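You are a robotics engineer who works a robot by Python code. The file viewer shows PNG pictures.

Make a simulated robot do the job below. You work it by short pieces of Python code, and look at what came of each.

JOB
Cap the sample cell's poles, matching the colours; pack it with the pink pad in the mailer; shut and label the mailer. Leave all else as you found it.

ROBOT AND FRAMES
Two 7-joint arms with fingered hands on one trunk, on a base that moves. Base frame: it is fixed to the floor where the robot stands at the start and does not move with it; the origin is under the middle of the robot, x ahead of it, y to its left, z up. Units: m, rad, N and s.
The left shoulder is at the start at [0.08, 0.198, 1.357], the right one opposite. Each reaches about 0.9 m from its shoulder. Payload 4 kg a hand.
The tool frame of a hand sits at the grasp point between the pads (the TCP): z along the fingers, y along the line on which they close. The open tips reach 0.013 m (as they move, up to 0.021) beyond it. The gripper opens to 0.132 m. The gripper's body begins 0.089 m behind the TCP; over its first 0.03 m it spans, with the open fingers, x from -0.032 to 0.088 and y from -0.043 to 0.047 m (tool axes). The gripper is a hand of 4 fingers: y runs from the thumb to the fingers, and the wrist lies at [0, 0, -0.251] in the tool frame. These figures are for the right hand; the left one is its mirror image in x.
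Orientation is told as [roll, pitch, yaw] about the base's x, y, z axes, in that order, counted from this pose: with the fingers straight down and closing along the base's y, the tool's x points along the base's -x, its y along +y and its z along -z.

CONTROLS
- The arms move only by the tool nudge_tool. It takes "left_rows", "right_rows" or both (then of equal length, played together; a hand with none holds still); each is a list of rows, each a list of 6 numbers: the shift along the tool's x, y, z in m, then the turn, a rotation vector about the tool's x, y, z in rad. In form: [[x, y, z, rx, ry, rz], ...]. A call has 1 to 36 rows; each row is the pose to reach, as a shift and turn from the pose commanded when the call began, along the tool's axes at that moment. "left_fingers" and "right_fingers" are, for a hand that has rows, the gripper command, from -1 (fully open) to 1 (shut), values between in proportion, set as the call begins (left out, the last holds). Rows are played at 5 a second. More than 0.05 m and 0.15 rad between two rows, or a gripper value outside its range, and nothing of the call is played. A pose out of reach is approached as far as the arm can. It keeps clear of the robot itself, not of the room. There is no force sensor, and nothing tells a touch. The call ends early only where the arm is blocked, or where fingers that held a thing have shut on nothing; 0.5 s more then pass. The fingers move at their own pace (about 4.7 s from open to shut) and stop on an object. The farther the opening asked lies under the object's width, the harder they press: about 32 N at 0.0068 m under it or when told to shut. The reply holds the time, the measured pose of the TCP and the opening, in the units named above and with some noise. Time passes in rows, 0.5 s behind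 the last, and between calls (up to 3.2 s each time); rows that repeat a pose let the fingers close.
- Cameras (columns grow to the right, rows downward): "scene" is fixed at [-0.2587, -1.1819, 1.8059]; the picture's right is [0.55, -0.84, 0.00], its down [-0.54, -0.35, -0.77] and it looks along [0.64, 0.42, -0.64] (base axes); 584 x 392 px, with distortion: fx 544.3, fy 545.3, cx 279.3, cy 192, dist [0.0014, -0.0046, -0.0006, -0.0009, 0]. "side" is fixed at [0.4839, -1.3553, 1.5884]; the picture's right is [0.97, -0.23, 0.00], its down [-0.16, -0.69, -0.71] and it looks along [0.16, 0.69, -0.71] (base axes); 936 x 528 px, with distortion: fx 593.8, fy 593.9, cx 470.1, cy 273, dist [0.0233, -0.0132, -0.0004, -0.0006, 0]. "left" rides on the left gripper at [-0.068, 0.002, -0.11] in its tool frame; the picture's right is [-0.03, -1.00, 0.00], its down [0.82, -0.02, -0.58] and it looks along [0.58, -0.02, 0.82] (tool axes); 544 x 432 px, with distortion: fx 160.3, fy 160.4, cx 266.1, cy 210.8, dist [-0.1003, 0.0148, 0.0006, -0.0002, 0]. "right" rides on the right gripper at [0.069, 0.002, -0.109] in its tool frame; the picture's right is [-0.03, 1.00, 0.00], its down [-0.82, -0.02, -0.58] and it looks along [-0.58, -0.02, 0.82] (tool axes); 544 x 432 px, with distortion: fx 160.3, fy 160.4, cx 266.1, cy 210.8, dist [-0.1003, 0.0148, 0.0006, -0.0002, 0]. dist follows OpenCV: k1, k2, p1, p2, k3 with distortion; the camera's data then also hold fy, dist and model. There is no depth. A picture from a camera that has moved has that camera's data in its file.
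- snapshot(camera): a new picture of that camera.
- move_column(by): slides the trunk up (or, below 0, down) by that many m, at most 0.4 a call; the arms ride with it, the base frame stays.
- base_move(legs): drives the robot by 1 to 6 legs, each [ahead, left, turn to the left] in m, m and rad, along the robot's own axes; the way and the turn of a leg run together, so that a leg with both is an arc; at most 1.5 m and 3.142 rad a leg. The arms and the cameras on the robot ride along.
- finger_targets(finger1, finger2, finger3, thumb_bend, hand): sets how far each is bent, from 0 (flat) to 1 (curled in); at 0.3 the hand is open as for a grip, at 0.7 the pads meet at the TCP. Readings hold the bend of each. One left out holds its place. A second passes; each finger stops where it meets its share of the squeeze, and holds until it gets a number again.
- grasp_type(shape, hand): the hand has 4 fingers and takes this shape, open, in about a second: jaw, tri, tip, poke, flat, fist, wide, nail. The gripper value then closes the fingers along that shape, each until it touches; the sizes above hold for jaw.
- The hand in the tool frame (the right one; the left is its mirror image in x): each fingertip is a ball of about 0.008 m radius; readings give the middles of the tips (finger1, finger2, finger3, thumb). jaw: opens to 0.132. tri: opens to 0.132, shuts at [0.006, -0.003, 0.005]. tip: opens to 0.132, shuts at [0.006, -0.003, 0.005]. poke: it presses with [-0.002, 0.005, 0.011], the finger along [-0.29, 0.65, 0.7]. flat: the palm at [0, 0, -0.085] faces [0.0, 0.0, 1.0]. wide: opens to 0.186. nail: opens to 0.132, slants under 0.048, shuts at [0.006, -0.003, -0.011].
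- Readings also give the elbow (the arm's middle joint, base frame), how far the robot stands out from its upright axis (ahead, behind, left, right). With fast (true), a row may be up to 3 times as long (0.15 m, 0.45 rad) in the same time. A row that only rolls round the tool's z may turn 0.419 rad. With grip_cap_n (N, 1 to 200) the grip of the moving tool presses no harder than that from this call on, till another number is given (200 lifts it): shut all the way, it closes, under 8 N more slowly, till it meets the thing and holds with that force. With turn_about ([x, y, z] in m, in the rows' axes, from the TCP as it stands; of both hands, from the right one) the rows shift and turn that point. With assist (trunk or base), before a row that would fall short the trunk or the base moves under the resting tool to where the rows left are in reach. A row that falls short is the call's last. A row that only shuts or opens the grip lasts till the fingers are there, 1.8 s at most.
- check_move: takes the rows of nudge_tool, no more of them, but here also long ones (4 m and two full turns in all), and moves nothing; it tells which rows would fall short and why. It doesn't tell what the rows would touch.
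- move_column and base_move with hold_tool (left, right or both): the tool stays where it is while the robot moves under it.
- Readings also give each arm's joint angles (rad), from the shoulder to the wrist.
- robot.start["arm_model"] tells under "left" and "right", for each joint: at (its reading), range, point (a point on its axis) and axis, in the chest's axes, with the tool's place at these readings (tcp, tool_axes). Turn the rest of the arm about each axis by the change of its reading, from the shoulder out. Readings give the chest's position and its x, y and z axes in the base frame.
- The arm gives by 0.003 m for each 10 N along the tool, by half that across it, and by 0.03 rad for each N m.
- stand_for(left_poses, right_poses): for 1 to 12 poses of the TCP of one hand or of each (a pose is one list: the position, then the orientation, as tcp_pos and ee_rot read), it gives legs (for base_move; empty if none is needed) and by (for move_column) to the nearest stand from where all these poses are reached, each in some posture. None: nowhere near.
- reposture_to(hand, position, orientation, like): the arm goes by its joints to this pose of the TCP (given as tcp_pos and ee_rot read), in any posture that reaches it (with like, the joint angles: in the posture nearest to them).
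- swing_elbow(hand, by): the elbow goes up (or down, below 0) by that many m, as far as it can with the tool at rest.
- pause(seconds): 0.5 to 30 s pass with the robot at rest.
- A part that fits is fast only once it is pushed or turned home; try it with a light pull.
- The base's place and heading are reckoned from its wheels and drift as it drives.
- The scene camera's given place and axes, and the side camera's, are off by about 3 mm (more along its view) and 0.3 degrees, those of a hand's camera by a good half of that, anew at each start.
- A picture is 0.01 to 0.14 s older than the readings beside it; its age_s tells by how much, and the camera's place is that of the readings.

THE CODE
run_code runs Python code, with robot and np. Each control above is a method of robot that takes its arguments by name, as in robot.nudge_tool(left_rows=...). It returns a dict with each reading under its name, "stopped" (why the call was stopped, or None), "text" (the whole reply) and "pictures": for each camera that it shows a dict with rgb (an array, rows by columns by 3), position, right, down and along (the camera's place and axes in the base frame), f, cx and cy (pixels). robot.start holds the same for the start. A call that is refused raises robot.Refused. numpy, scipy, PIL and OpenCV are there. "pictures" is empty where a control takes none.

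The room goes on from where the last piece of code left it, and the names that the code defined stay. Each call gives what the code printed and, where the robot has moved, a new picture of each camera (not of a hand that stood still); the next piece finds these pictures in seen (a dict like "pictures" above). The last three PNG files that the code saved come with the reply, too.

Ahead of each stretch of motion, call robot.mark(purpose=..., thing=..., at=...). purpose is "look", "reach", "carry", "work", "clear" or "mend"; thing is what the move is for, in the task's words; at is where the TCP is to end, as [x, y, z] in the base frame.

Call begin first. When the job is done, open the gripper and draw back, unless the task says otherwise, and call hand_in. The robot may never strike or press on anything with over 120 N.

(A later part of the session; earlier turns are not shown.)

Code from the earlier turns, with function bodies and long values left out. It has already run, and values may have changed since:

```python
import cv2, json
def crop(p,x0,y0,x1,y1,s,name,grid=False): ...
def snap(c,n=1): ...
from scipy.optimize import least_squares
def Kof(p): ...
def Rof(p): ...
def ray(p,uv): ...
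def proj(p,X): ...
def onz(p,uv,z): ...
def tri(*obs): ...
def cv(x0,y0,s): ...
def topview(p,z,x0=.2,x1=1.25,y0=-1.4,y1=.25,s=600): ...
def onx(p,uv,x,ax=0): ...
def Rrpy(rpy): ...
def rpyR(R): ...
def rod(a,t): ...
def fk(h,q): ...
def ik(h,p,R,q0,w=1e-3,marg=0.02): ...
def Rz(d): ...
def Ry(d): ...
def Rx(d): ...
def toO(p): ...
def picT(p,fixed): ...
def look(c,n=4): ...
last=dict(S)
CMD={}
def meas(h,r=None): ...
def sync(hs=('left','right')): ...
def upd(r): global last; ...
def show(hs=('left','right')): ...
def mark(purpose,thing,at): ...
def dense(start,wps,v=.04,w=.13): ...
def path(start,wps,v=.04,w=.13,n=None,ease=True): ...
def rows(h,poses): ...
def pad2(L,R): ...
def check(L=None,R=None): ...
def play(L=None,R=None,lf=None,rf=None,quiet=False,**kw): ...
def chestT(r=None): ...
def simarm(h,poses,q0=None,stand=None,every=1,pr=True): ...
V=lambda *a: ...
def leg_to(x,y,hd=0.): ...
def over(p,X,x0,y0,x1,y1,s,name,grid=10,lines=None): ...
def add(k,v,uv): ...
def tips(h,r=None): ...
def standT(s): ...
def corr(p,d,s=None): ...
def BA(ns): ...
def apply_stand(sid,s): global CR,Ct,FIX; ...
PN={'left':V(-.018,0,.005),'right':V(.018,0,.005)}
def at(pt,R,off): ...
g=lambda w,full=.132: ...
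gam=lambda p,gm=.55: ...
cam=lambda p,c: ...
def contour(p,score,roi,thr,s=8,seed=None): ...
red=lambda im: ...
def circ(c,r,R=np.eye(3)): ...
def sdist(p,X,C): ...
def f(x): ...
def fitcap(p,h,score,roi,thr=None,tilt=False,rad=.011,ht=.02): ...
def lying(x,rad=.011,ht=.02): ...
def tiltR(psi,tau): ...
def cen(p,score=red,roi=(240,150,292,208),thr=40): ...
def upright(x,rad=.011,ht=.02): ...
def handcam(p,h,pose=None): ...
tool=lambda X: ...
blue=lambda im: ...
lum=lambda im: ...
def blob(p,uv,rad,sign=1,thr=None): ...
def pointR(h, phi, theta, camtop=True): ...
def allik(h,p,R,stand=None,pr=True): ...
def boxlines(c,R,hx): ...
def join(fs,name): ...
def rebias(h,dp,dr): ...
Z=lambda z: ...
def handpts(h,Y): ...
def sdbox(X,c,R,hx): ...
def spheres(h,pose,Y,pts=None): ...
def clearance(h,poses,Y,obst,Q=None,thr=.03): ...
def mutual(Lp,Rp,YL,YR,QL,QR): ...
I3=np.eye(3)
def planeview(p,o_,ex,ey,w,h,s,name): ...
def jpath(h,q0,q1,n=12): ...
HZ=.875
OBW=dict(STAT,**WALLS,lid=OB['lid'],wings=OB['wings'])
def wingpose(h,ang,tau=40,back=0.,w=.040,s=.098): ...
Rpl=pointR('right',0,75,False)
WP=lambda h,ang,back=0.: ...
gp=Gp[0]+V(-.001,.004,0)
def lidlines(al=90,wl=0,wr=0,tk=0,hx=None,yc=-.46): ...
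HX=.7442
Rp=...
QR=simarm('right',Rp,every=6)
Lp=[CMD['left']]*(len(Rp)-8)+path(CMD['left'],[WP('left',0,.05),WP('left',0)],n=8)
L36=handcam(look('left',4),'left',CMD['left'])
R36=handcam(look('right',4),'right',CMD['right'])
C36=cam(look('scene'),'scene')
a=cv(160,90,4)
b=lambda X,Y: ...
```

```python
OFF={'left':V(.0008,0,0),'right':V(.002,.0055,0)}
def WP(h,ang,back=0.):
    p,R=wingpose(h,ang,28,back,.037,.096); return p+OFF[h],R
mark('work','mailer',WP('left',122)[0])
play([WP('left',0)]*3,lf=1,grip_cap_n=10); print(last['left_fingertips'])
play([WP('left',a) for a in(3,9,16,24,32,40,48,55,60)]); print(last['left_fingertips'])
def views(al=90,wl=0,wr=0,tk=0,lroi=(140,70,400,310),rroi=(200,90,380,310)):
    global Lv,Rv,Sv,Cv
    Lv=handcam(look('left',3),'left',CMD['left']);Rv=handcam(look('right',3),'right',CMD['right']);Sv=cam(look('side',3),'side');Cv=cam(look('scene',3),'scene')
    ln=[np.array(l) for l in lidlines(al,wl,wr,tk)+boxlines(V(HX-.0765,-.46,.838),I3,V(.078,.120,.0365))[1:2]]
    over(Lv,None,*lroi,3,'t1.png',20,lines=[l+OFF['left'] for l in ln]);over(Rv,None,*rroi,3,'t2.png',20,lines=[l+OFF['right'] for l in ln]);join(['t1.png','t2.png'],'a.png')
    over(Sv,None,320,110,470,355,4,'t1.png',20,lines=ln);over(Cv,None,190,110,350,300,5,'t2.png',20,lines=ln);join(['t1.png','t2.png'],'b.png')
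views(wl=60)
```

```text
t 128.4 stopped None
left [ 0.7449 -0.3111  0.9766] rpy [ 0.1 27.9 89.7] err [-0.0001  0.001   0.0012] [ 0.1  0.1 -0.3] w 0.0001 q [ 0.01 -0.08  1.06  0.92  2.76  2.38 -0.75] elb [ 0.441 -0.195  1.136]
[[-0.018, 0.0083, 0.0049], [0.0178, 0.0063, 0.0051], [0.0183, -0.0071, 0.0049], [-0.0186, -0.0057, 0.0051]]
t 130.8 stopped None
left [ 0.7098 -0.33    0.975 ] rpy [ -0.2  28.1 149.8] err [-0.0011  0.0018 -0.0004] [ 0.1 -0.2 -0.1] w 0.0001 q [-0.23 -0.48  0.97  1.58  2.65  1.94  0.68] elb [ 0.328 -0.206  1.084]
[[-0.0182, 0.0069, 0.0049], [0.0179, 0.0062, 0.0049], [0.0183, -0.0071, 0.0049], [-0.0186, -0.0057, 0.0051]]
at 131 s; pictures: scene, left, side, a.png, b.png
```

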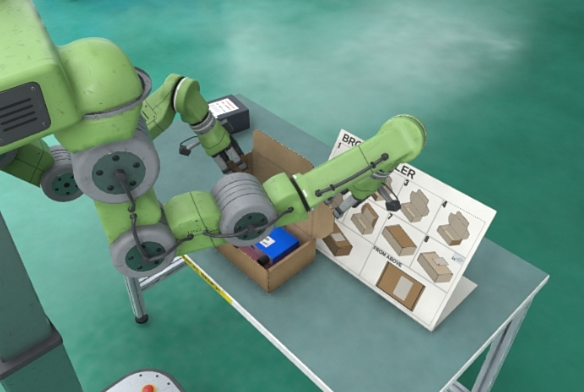

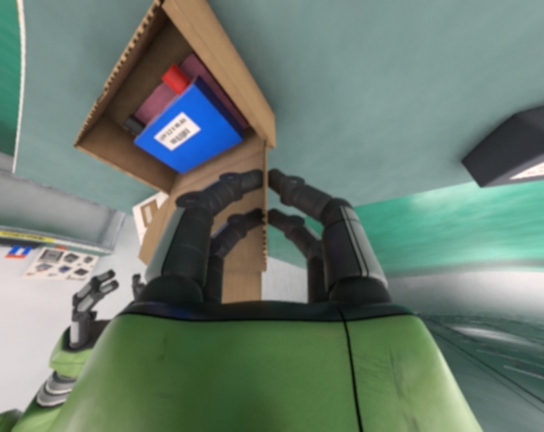

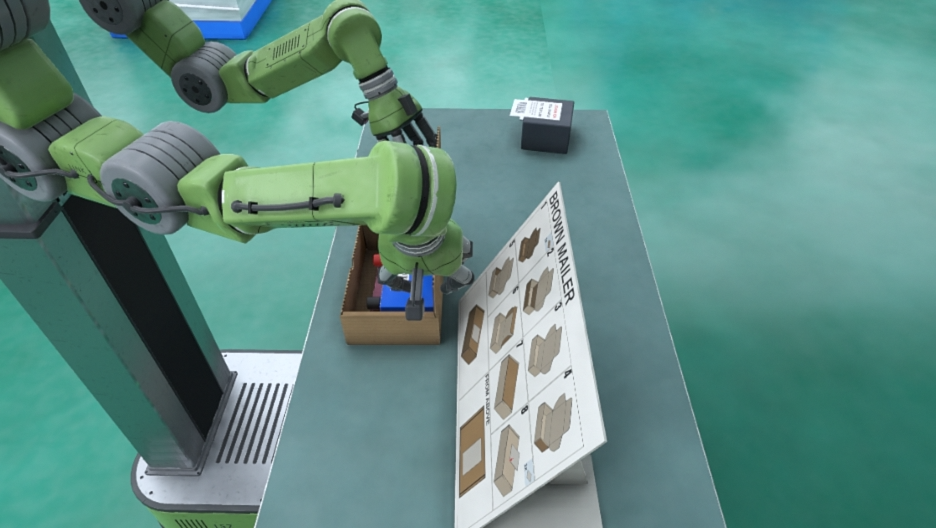

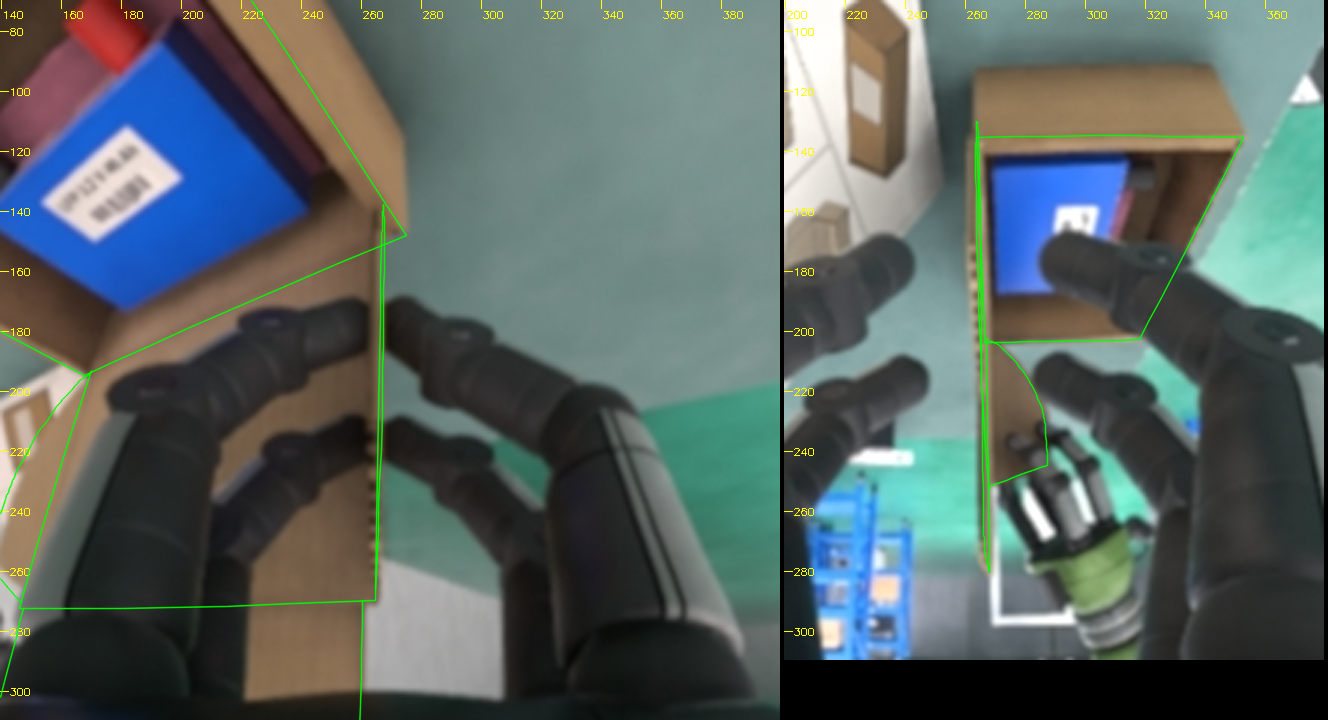

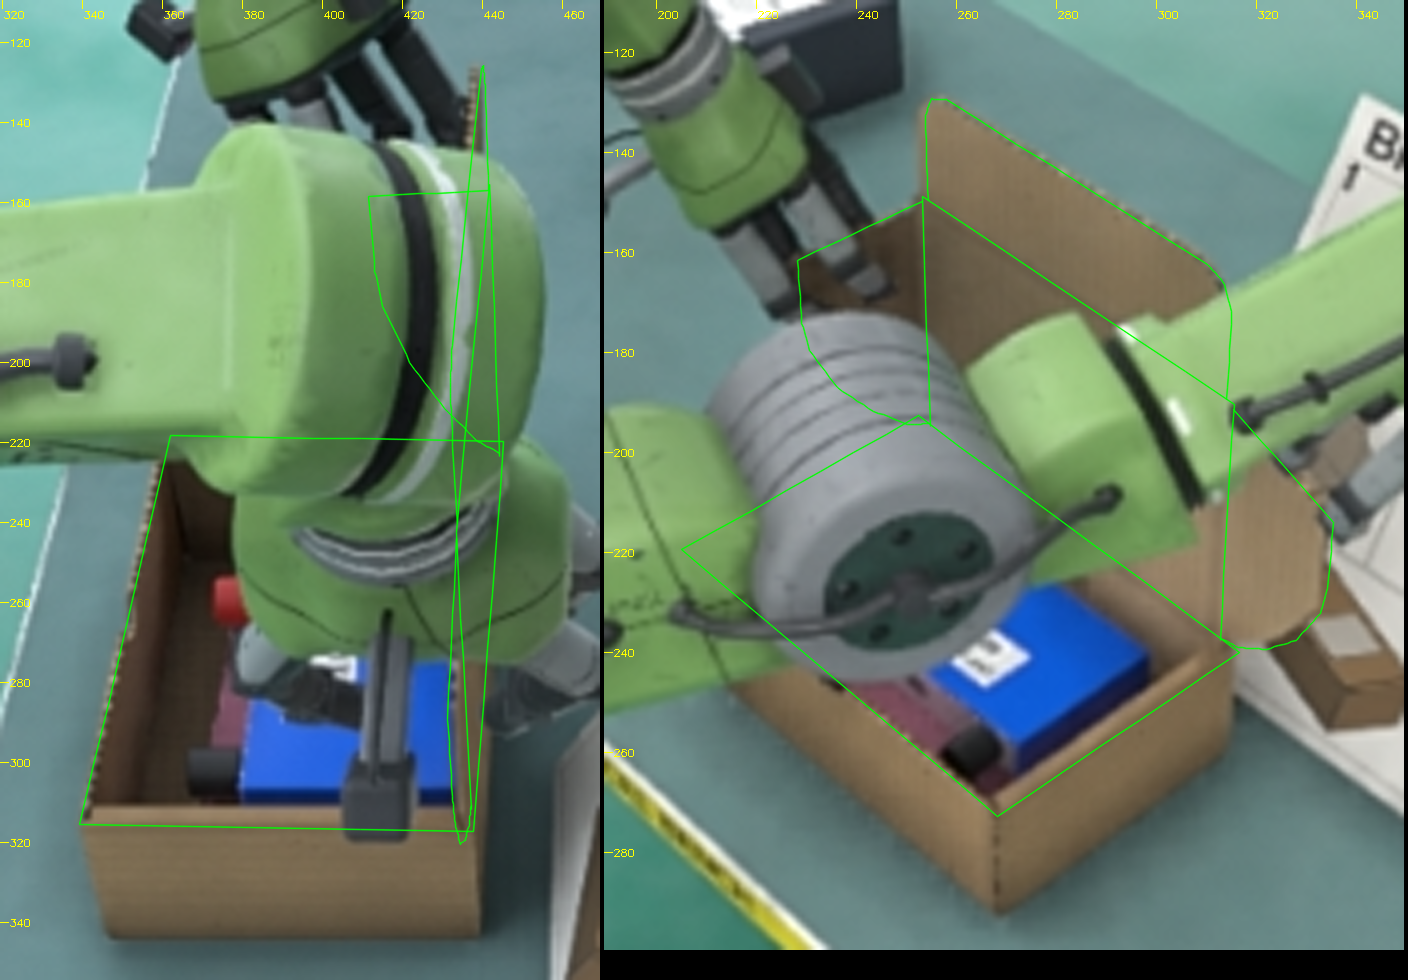

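```python
play([WP('left',a) for a in(64,71,79,87,95,103,111,117,121,123)]); print(last['left_fingertips'])
Rh=handcam(look('right',3),'right',CMD['right'])
mark('clear','mailer',WP('left',100,.09)[0])
play([WP('left',a,b_) for a,b_ in((122,0),(120,0),(117,.001),(113,.003),(109,.006),(105,.011),(102,.02),(100,.035),(99,.055),(98,.07),(98,.08))],lf=g(.04,.186))
views(wl=100)
over(Rh,None,220,150,360,310,5,'c.png',20,lines=[np.array(l)+OFF['right'] for l in lidlines(90,123)])
```

```text
t 133.2 stopped None
left [ 0.7106 -0.3714  0.9756] rpy [  -0.1   28.1 -147.3] err [-0.0014  0.0015  0.0002] [ 0.1 -0.1 -0.3] w 0.0001 q [-0.65 -0.2   0.91  1.32  1.84  2.28  1.79] elb [ 0.377 -0.262  1.099]
[[-0.0182, 0.0069, 0.0049], [0.0179, 0.0062, 0.0049], [0.0185, -0.0084, 0.0045], [-0.0186, -0.0057, 0.0051]]
t 136.3 stopped None
left [ 0.669  -0.3601  1.0455] rpy [  -0.1   28.1 -171.7] err [ 0.0001  0.0021 -0.0006] [ 0.1 -0.1  0.3] w 0.0404 q [-0.61 -0.51  1.16  1.59  1.92  2.36  1.28] elb [ 0.335 -0.228  1.104]
at 136 s; pictures: scene, left, side, a.png, b.png, c.png
```

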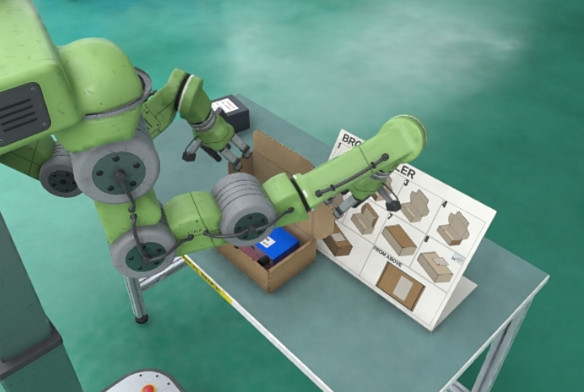

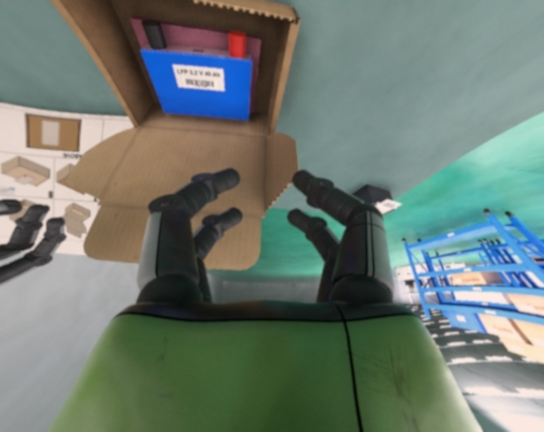

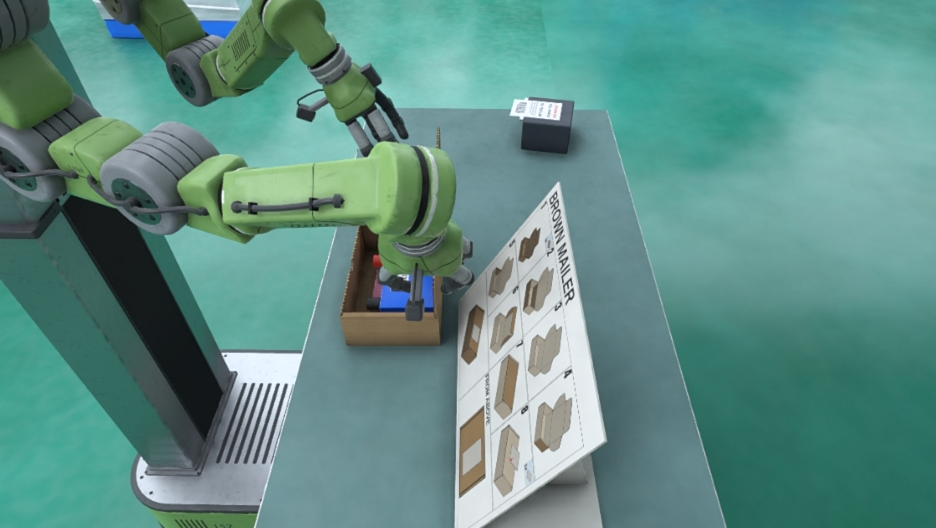

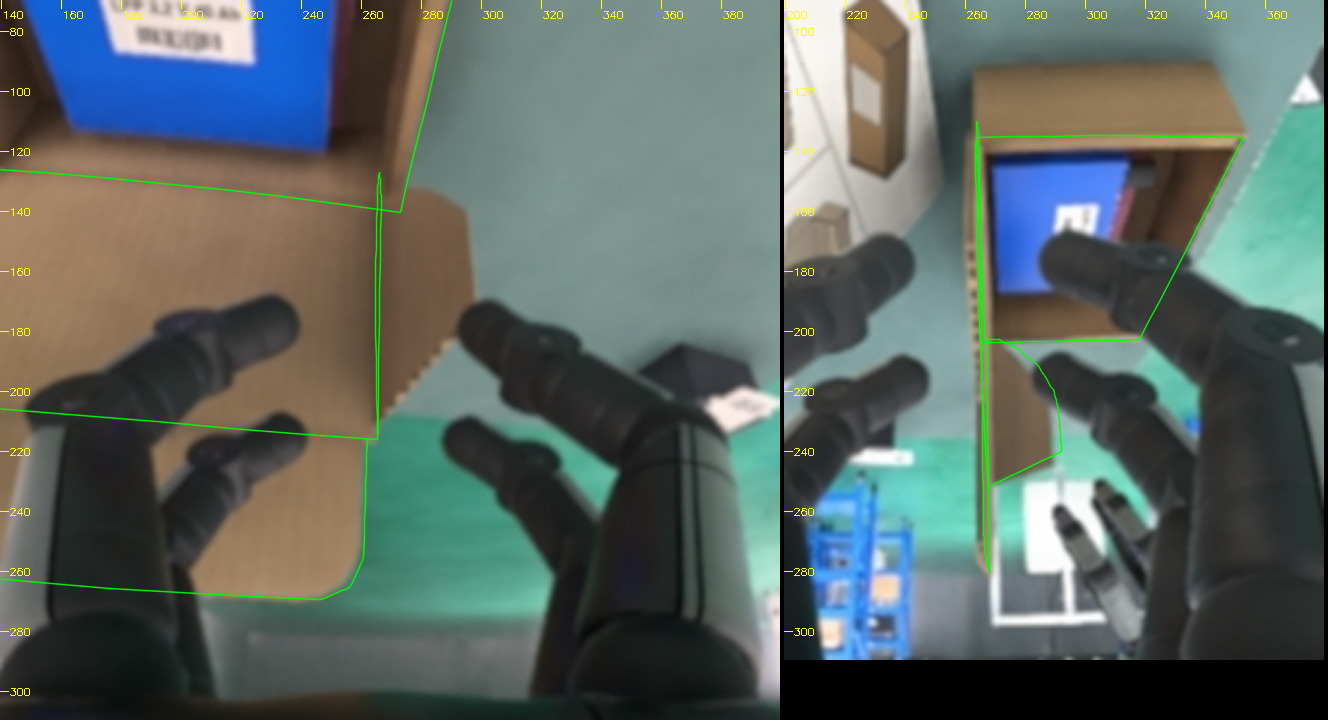

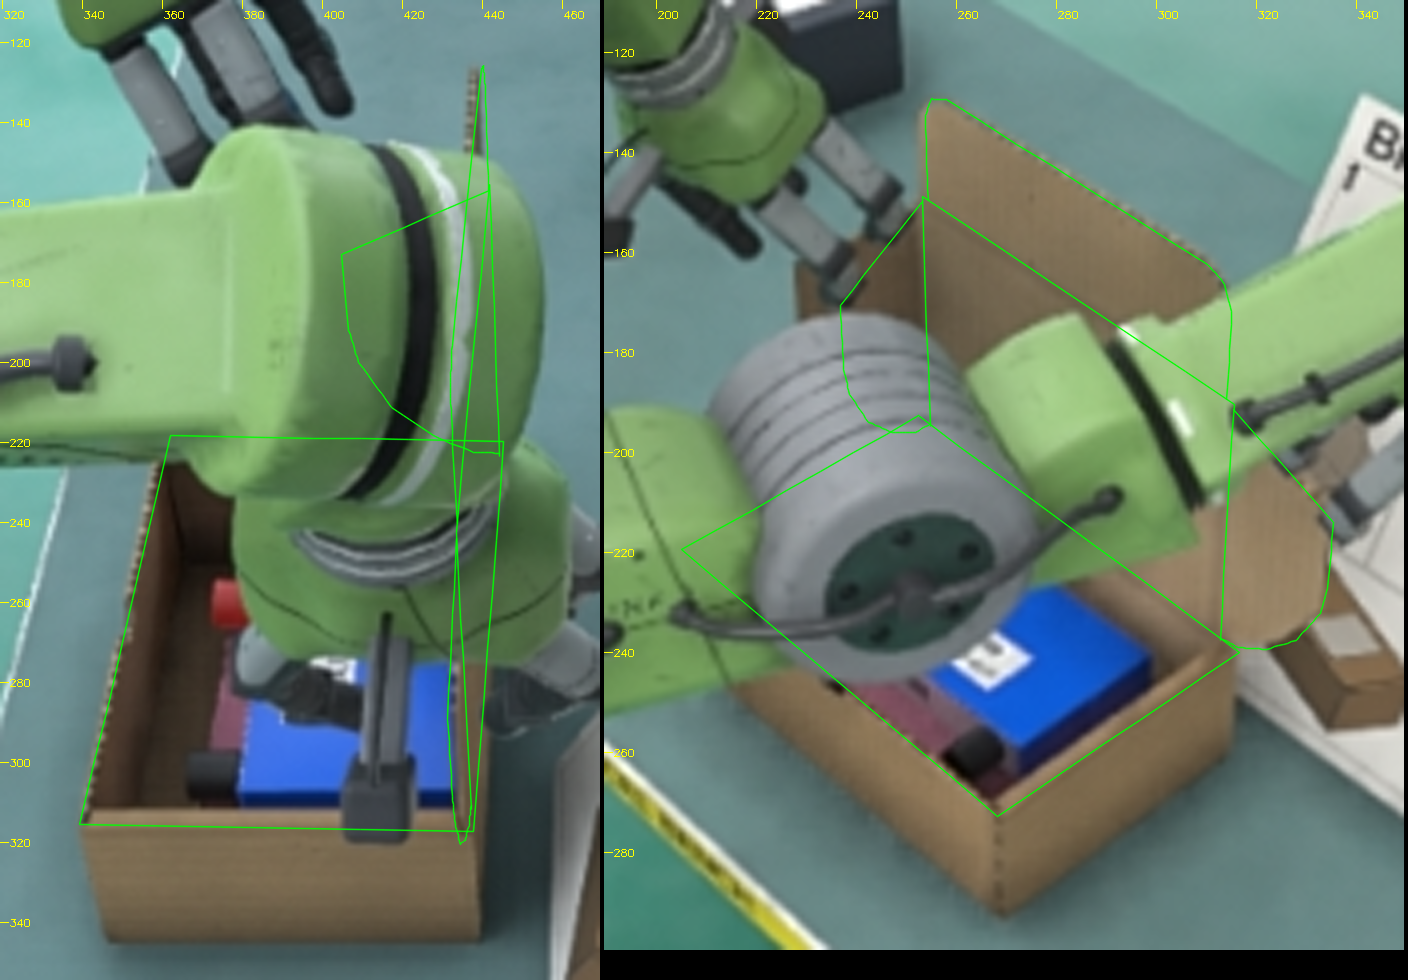

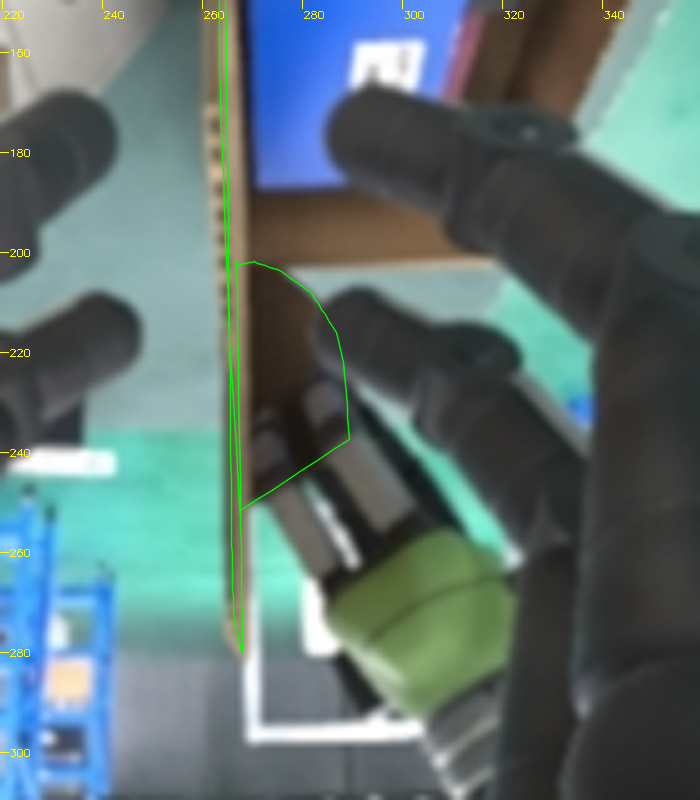

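```python
tipuv=cv(140,70,3)(478,322)
print('left wing',least_squares(lambda x:proj(Lv,np.array(lidlines(90,x[0])[1][6])+V(0,-.002,0))-tipuv,[70.]).x)
OFF={'left':V(0,-.002,0),'right':V(.004,.005,0)}
oB=PN['left']
def tuckpt(th,al=90,r=.05,off=.0095,y=-.395):
    a=np.radians(al); es=V(-np.cos(a),0,np.sin(a)); en=V(-np.sin(a),0,-np.cos(a)); t=np.radians(th)
    d=es*np.cos(t)+en*np.sin(t); m=es*np.sin(t)-en*np.cos(t)
    return V(HX,y,HZ)+.149*es+r*d+off*m
TL=lambda tau:tiltR(180,tau)
L1p=path(CMD['left'],[at((.675,-.365,1.10),tiltR(182,32),oB),at((.745,-.385,1.118),TL(35),oB),at((.778,-.395,1.10),TL(35),oB),at((.776,-.395,1.079),TL(35),oB)],v=.022)
L2p=[at(tuckpt(t,off=np.interp(t,[0,35],[.021,.0095])),TL(np.interp(t,[0,60,115],[35,35,48])),oB) for t in(0,8,20,35,50,65,80,93,104,112,115)]
R1p=path(CMD['right'],[WP('right',0,.05),WP('right',0)],n=len(L1p))
R2p=[WP('right',a) for a in list(np.r_[3,np.arange(9,100,8),103,107,108,104,np.arange(97,40,-8),36,33])]
QL=simarm('left',L1p+L2p,every=3); QR=simarm('right',R1p+R2p,every=5)
clearance('left',L1p,.028,dict(OBW,lid=(V(HX,-.46,.983),I3,V(.002,.107,.108))),QL)
mutual([L1p[-1]],R2p,.028,.008,[QL[len(L1p)-1]],QR[len(R1p):]); mutual(L2p,[R2p[-1]],.028,.008,QL[len(L1p):],[QR[-1]])
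check(L1p+[L1p[-1]]*len(R2p[::2])+L2p,R1p+R2p[::2]);
```

```text
left wing [58.7997]
0 e0.000 [-0.62 -0.5   1.19  1.58  1.9   2.38  1.25] elb [ 0.34 -0.23  1.11] wr [ 0.55 -0.38  1.28]
3 e0.000 [-0.59 -0.48  1.33  1.53  1.88  2.43  1.09] elb [ 0.36 -0.24  1.13] wr [ 0.55 -0.37  1.33]
6 e0.000 [-0.55 -0.27  1.27  1.39  1.96  2.34  1.09] elb [ 0.39 -0.26  1.14] wr [ 0.6  -0.38  1.34]
9 e0.000 [-0.51 -0.07  1.1   1.27  2.09  2.18  1.19] elb [ 0.43 -0.27  1.14] wr [ 0.65 -0.4   1.32]
12 e0.000 [-0.53 -0.14  1.06  1.34  2.11  2.13  1.24] elb [ 0.41 -0.27  1.13] wr [ 0.63 -0.4   1.29]
15 e0.000 [-0.59 -0.28  1.12  1.46  2.05  2.18  1.24] elb [ 0.38 -0.25  1.12] wr [ 0.59 -0.4   1.29]
18 e0.000 [-0.67 -0.42  1.01  1.64  2.06  2.02  1.41] elb [ 0.34 -0.23  1.09] wr [ 0.55 -0.4   1.25]
21 e0.000 [-0.73 -0.48  0.86  1.74  2.09  1.75  1.64] elb [ 0.31 -0.21  1.07] wr [ 0.52 -0.4   1.2 ]
22 e0.000 [-0.73 -0.48  0.85  1.74  2.09  1.73  1.66] elb [ 0.31 -0.21  1.07] wr [ 0.52 -0.4   1.2 ]
0 e0.000 [ 0.36  0.05  1.3   0.57  2.42  2.8  -1.39] elb [ 0.46 -0.66  1.19] wr [ 0.74 -0.76  1.27]
5 e0.000 [ 0.31  0.03  1.15  0.72  2.51  2.7  -1.26] elb [ 0.46 -0.65  1.17] wr [ 0.75 -0.74  1.23]
10 e0.000 [ 0.28  0.02  1.04  0.81  2.61  2.57 -1.14] elb [ 0.46 -0.64  1.15] wr [ 0.75 -0.72  1.2 ]
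15 e0.000 [ 0.29 -0.21  0.99  1.21  2.75  2.38 -0.57] elb [ 0.4  -0.62  1.11] wr [ 0.68 -0.71  1.2 ]
20 e0.000 [ 0.12 -0.46  0.89  1.66  2.7   2.05  0.41] elb [ 0.33 -0.6   1.08] wr [ 0.61 -0.63  1.2 ]
25 e0.000 [-0.21 -0.45  0.84  1.72  2.25  2.04  1.26] elb [ 0.32 -0.59  1.07] wr [ 0.59 -0.53  1.2 ]
30 e0.000 [-0.09 -0.48  0.84  1.75  2.45  1.99  0.98] elb [ 0.31 -0.59  1.07] wr [ 0.59 -0.57  1.2 ]
35 e0.000 [ 0.22 -0.38  0.92  1.53  2.77  2.18  0.01] elb [ 0.35 -0.61  1.08] wr [ 0.63 -0.67  1.2 ]
38 e0.000 [ 0.27 -0.27  0.96  1.34  2.77  2.32 -0.38] elb [ 0.38 -0.62  1.1 ] wr [ 0.66 -0.7   1.2 ]
left {'lid': (0.0082, 11, 'mid')}
mutual (0.046, 15, 'wrist', 'wrist')
mutual (0.122, 10, 'prox', 'prox')
Traceback (most recent call last):
  File "code67", line 18, in <module>
    check(L1p+[L1p[-1]]*len(R2p[::2])+L2p,R1p+R2p[::2]);
    ~~~~~^^^^^^^^^^^^^^^^^^^^^^^^^^^^^^^^^^^^^^^^^^^^^^
  File "code9", line 65, in check
    r=robot.check_move(**kw); print(len(L or R),'rows:',r['text']); return r
Refused: the rows must be a list of 1 to 36 entries
at 136 s; pictures: none, as the robot has not moved
```

```python
r=check(L1p+[L1p[-1]]*len(R2p[::3])+L2p,R1p+R2p[::3]+[R2p[-1]])
assert 'every row is in reach' in r['text']
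mark('reach','mailer',R1p[-1][0])
play(L1p,R1p,rf=g(.02,.186))
views(wl=59)
```

```text
32 rows: every row is in reach
left fingertips at the last pose, as now bent (base frame): [[0.564, -0.579, 1.011], [0.588, -0.585, 1.038], [0.602, -0.531, 1.038], [0.578, -0.525, 1.011]]
right fingertips at the last pose, as now bent (base frame): [[0.528, -0.749, 0.961], [0.552, -0.728, 0.978], [0.582, -0.761, 0.977], [0.558, -0.784, 0.96]]
t 139.9 stopped None
left [ 0.7877 -0.3942  1.0925] rpy [  -0.2   35.  -179.9] err [-0.0002  0.0008 -0.0009] [0.1 0.  0.2] w 0.0405 q [-0.51 -0.08  1.03  1.34  2.11  2.15  1.21] elb [ 0.419 -0.27   1.129]
right [ 0.7502 -0.6026  0.9721] rpy [  0.3 -28.1  89.9] err [ 0.002   0.0003 -0.0033] [0.1 0.3 0. ] w 0.0197 q [ 0.27  0.03  1.01  0.83  2.62  2.57 -1.14] elb [ 0.455 -0.641  1.142]
at 140 s; pictures: scene, right, left, side, a.png, b.png
```

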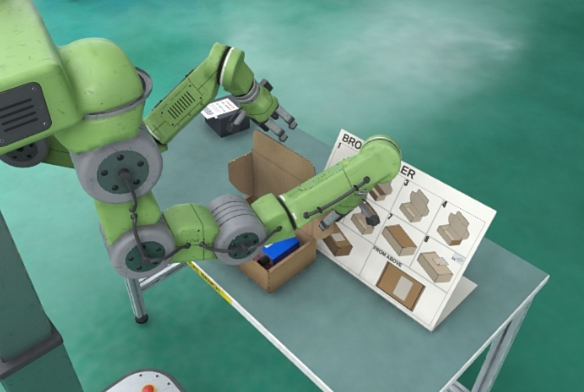

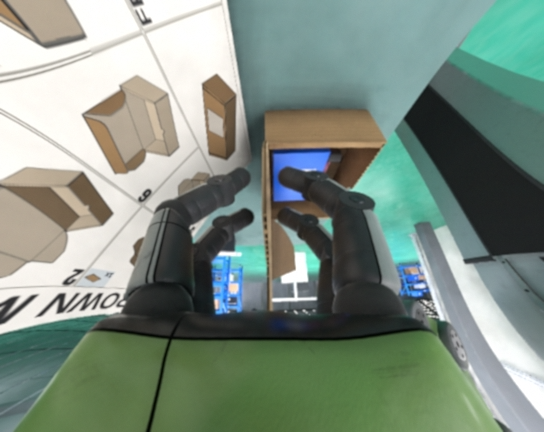

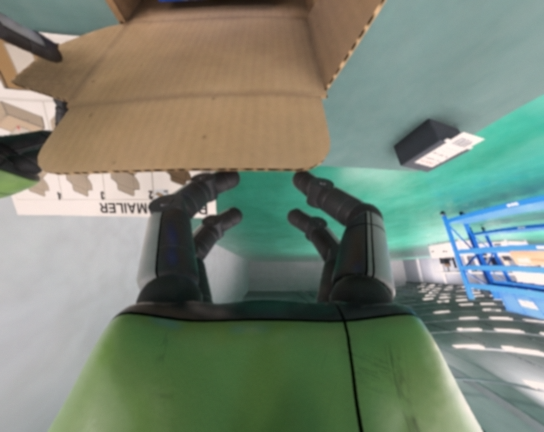

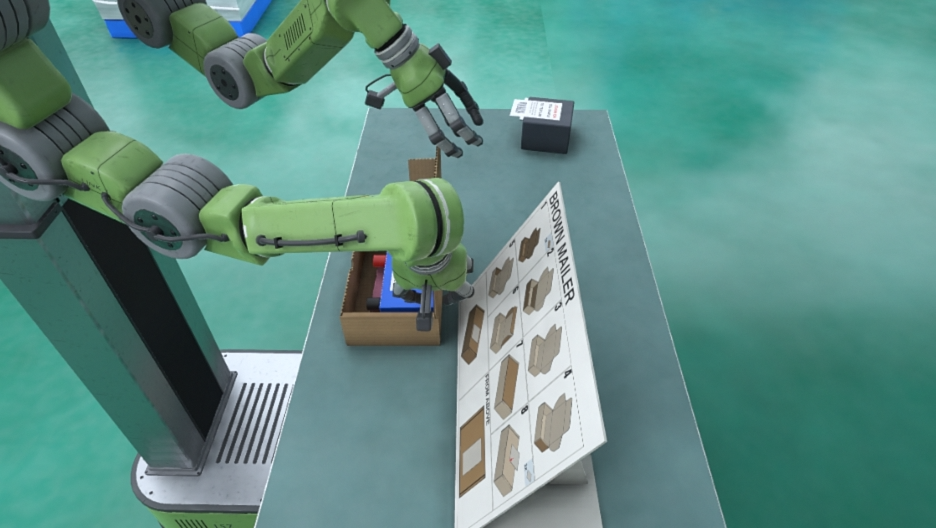

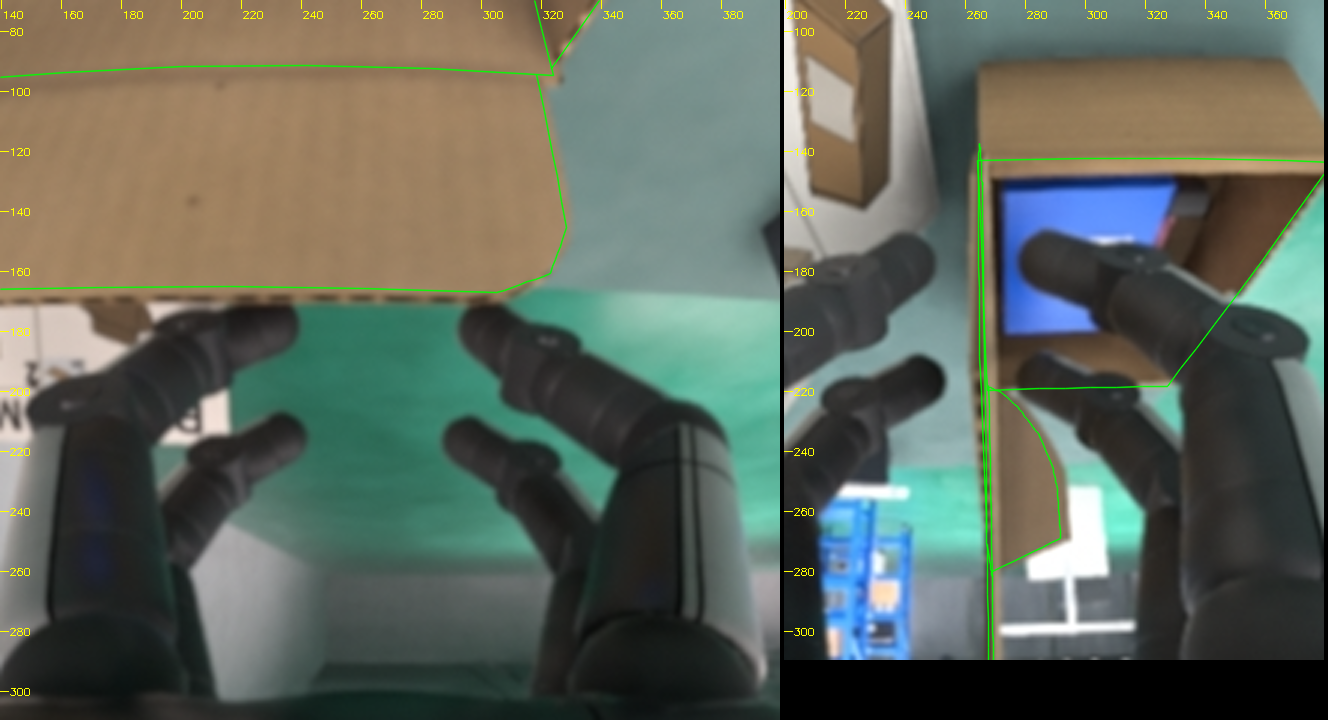

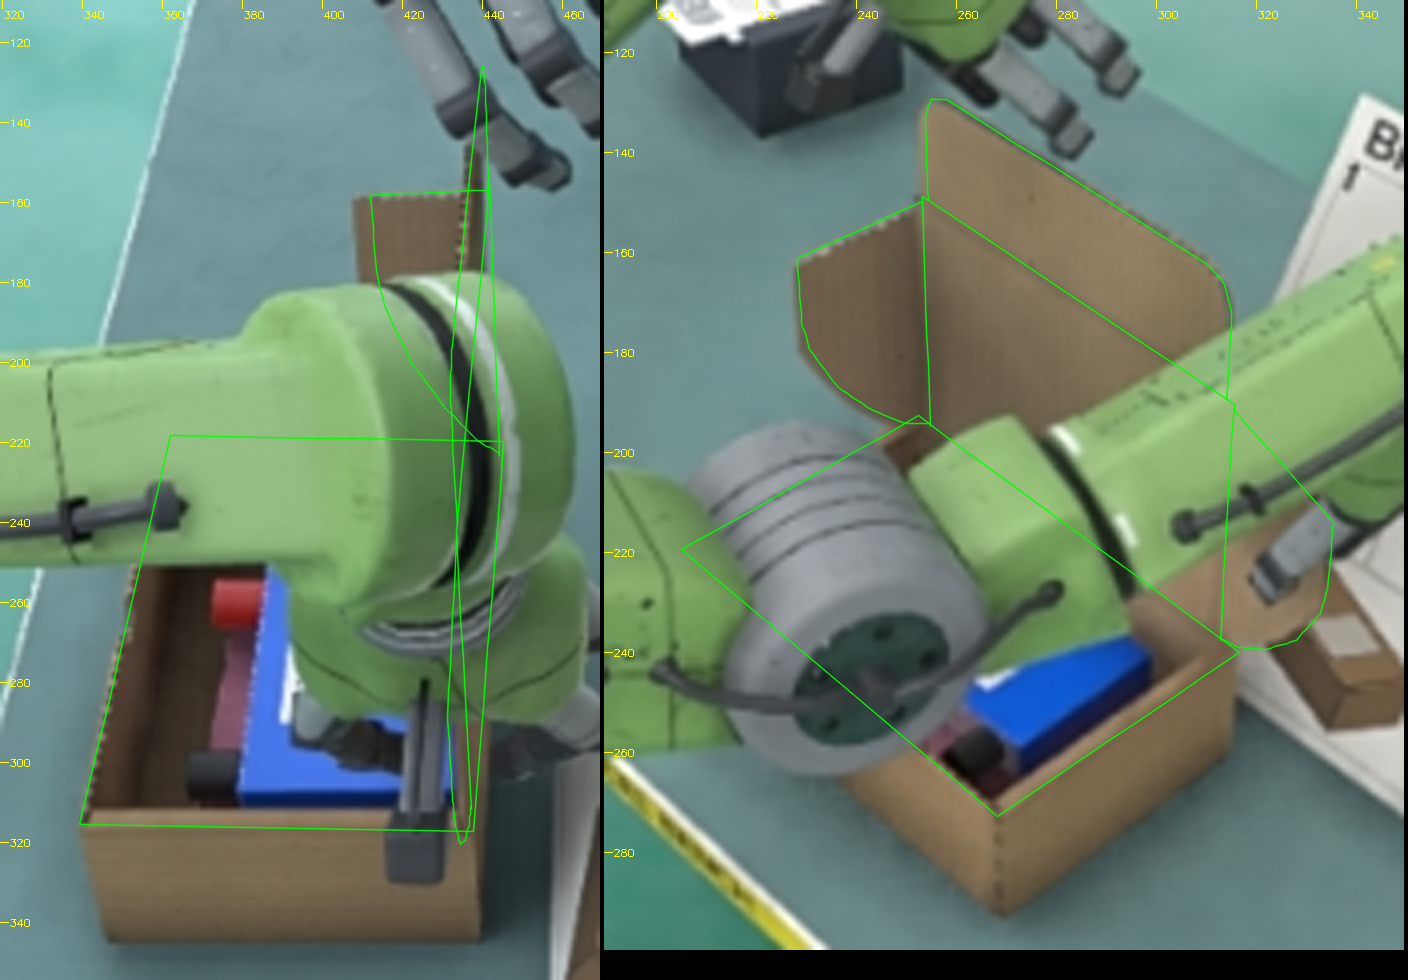

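```python
mark('work','mailer',WP('right',110)[0])
play(R=[WP('right',0)]*2,rf=1,grip_cap_n=10); print(last['right_fingertips'])
R2p=[WP('right',a) for a in list(np.r_[3,np.arange(9,106,8),110,113,114,110,np.arange(103,42,-8),40,35,33])]
play(R=R2p); print(last['right_fingertips'])
views(wl=66,wr=33,rroi=(200,70,420,310))
```

```text
t 141.7 stopped None
right [ 0.7504 -0.6022  0.9717] rpy [  0.3 -28.1  89.9] err [ 0.0022  0.0006 -0.0037] [0.1 0.3 0. ] w 0.0 q [ 0.27  0.03  1.01  0.83  2.62  2.57 -1.13] elb [ 0.455 -0.641  1.142]
[[0.0185, 0.008, 0.0048], [-0.0176, 0.0069, 0.0052], [-0.0178, -0.0059, 0.0048], [0.0181, -0.005, 0.005]]
t 147.8 stopped None
right [ 0.728  -0.5974  0.9732] rpy [  0.2 -27.9  57. ] err [ 0.0013 -0.0009 -0.0022] [0.  0.2 0.1] w 0.0 q [ 0.27 -0.24  0.92  1.36  2.76  2.34 -0.38] elb [ 0.384 -0.62   1.091]
[[0.0185, 0.008, 0.0048], [-0.0181, 0.0069, 0.0048], [-0.0184, -0.0071, 0.0039], [0.0193, -0.0062, 0.0053]]
at 148 s; pictures: scene, right, side, a.png, b.png
```

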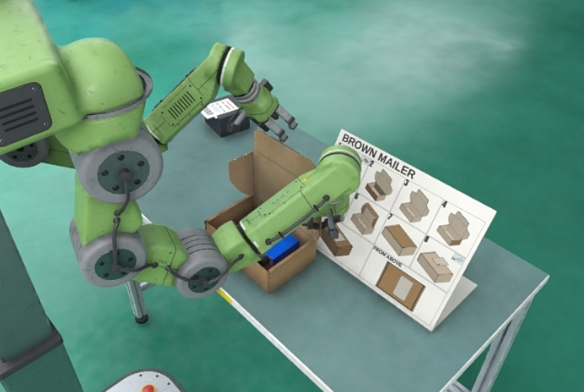

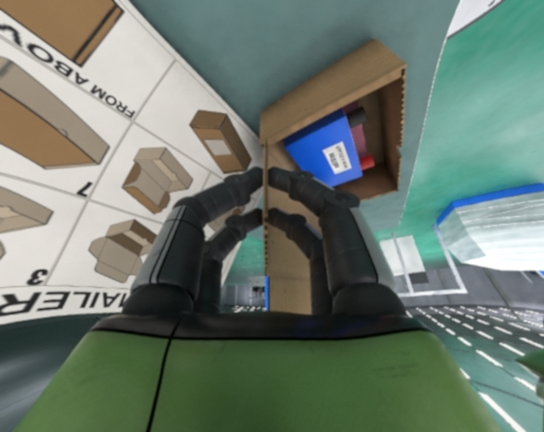

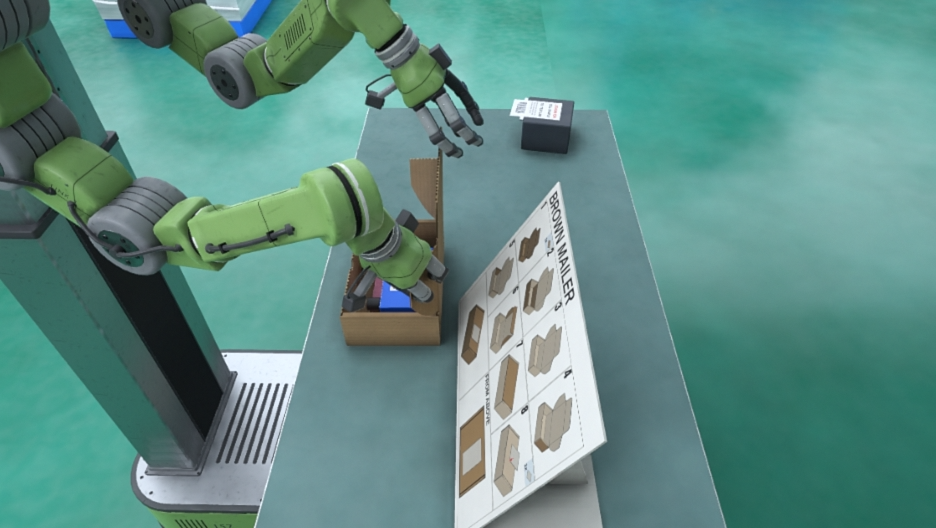

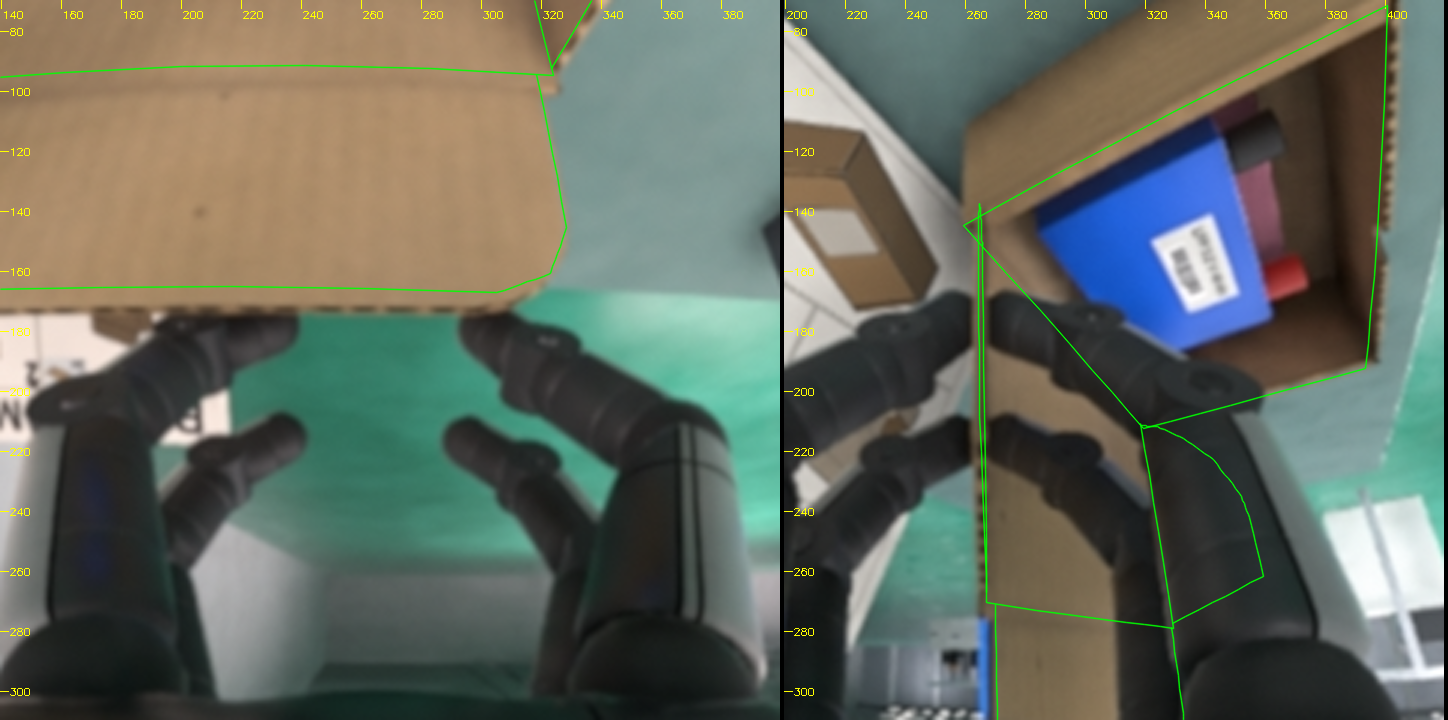

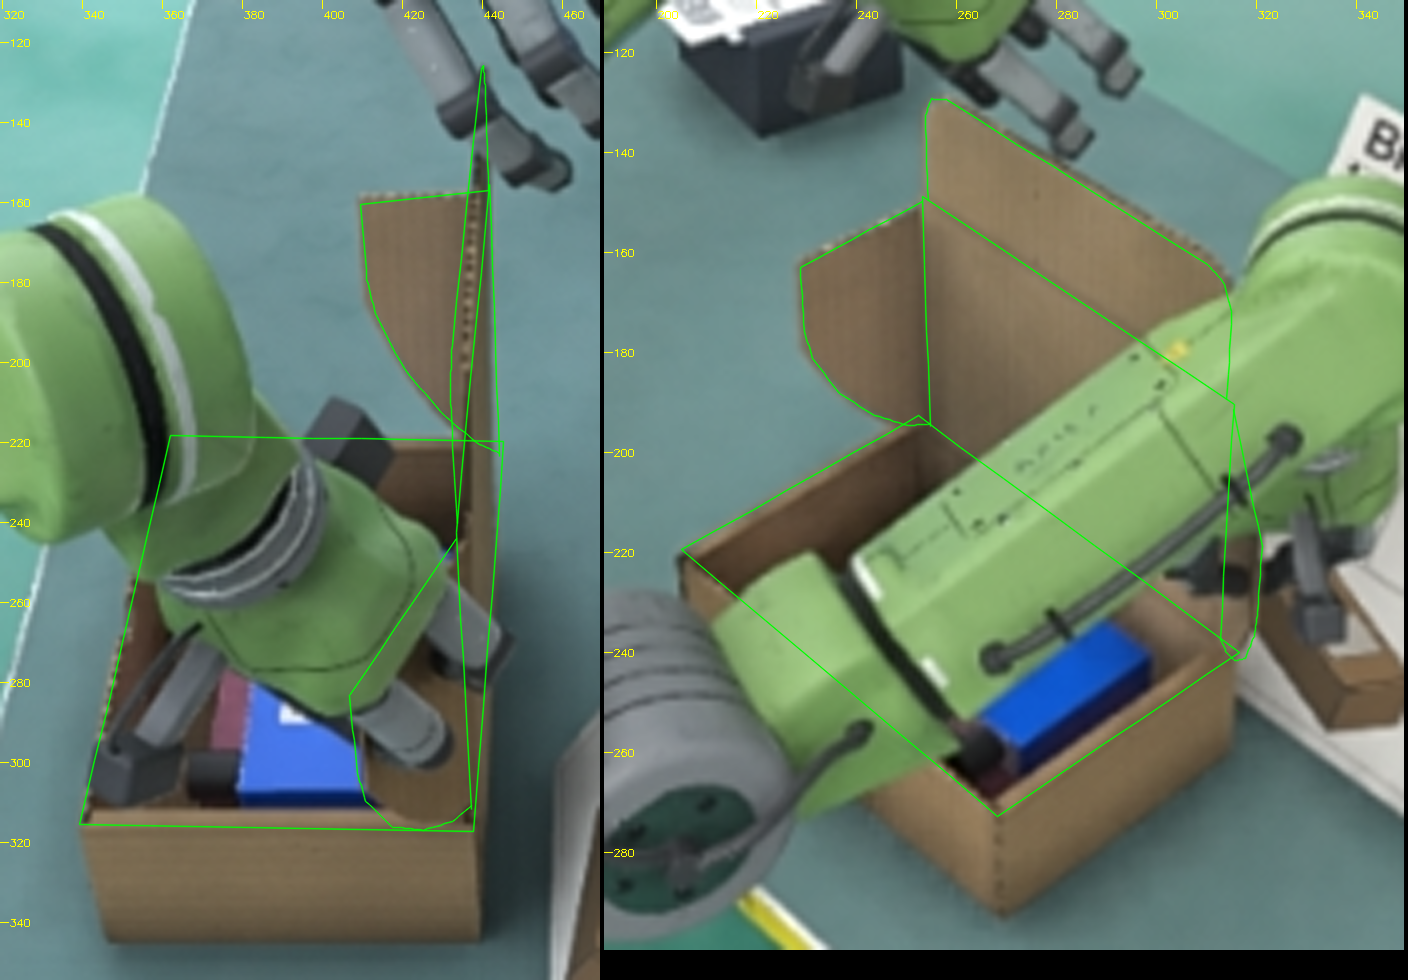

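```python
def lidobs(al=90,wl=0,wr=0,tk=0,off=np.zeros(3)):
    a=np.radians(al); es=V(-np.cos(a),0,np.sin(a)); en=V(-np.sin(a),0,-np.cos(a)); ey=V(0,1,0); O=V(HX,-.46,HZ)+off
    ob={'lid':(O+.0745*es,np.c_[es,ey,np.cross(es,ey)],V(.0745,.1085,.0015))}
    d=es*np.cos(np.radians(tk))+en*np.sin(np.radians(tk)); ob['tuck']=(O+.149*es+.0335*d,np.c_[d,ey,np.cross(d,ey)],V(.0335,.104,.0015))
    for nm,sg,w_ in(('wingL',1,wl),('wingR',-1,wr)):
        d=sg*ey*np.cos(np.radians(w_))+en*np.sin(np.radians(w_)); M=np.c_[d,es,np.cross(d,es)]; c=O+sg*.1085*ey
        poly=np.float32([(0,.002),(.012,.004),(.03,.016),(.048,.035),(.061,.062),(.064,.08),(.064,.12),(0,.146)])*1000
        def f(X,M=M,c=c,poly=poly):
            Lc=(X-c)@M; dp=np.array([max(0,-cv2.pointPolygonTest(poly,(float(u*1000),float(v*1000)),True))/1000 for u,v in Lc[:,:2]])
            return np.hypot(dp,np.maximum(np.abs(Lc[:,2])-.0015,0))
        ob[nm]=f
    return ob
clearance('right',[CMD['right']]*13,.007,lambda i:{'tuck':lidobs(tk=10*i,off=OFF['right'])['tuck']})
L2p=[at(tuckpt(t,al=91,off=np.interp(t,[0,35],[.021,.0095])),TL(np.interp(t,[0,60,115],[35,35,48])),oB) for t in(0,8,20,34,48,62,76,89,100,109,115,118)]
mark('work','mailer',L2p[-1][0])
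play(L2p)
views(wl=66,wr=33,tk=118,lroi=(120,40,400,280),rroi=(200,70,420,310))
```

```text
right {'tuck': (0.0094, 12, 'mid')}
t 150.6 stopped None
left [ 0.7055 -0.3937  1.0283] rpy [  -0.3   48.4 -180. ] err [-0.0008  0.0013  0.0018] [ 0.2 -0.4  0.2] w 0.0405 q [-0.72 -0.45  0.79  1.78  2.08  1.74  1.64] elb [ 0.309 -0.21   1.066]
at 151 s; pictures: scene, left, side, a.png, b.png
```

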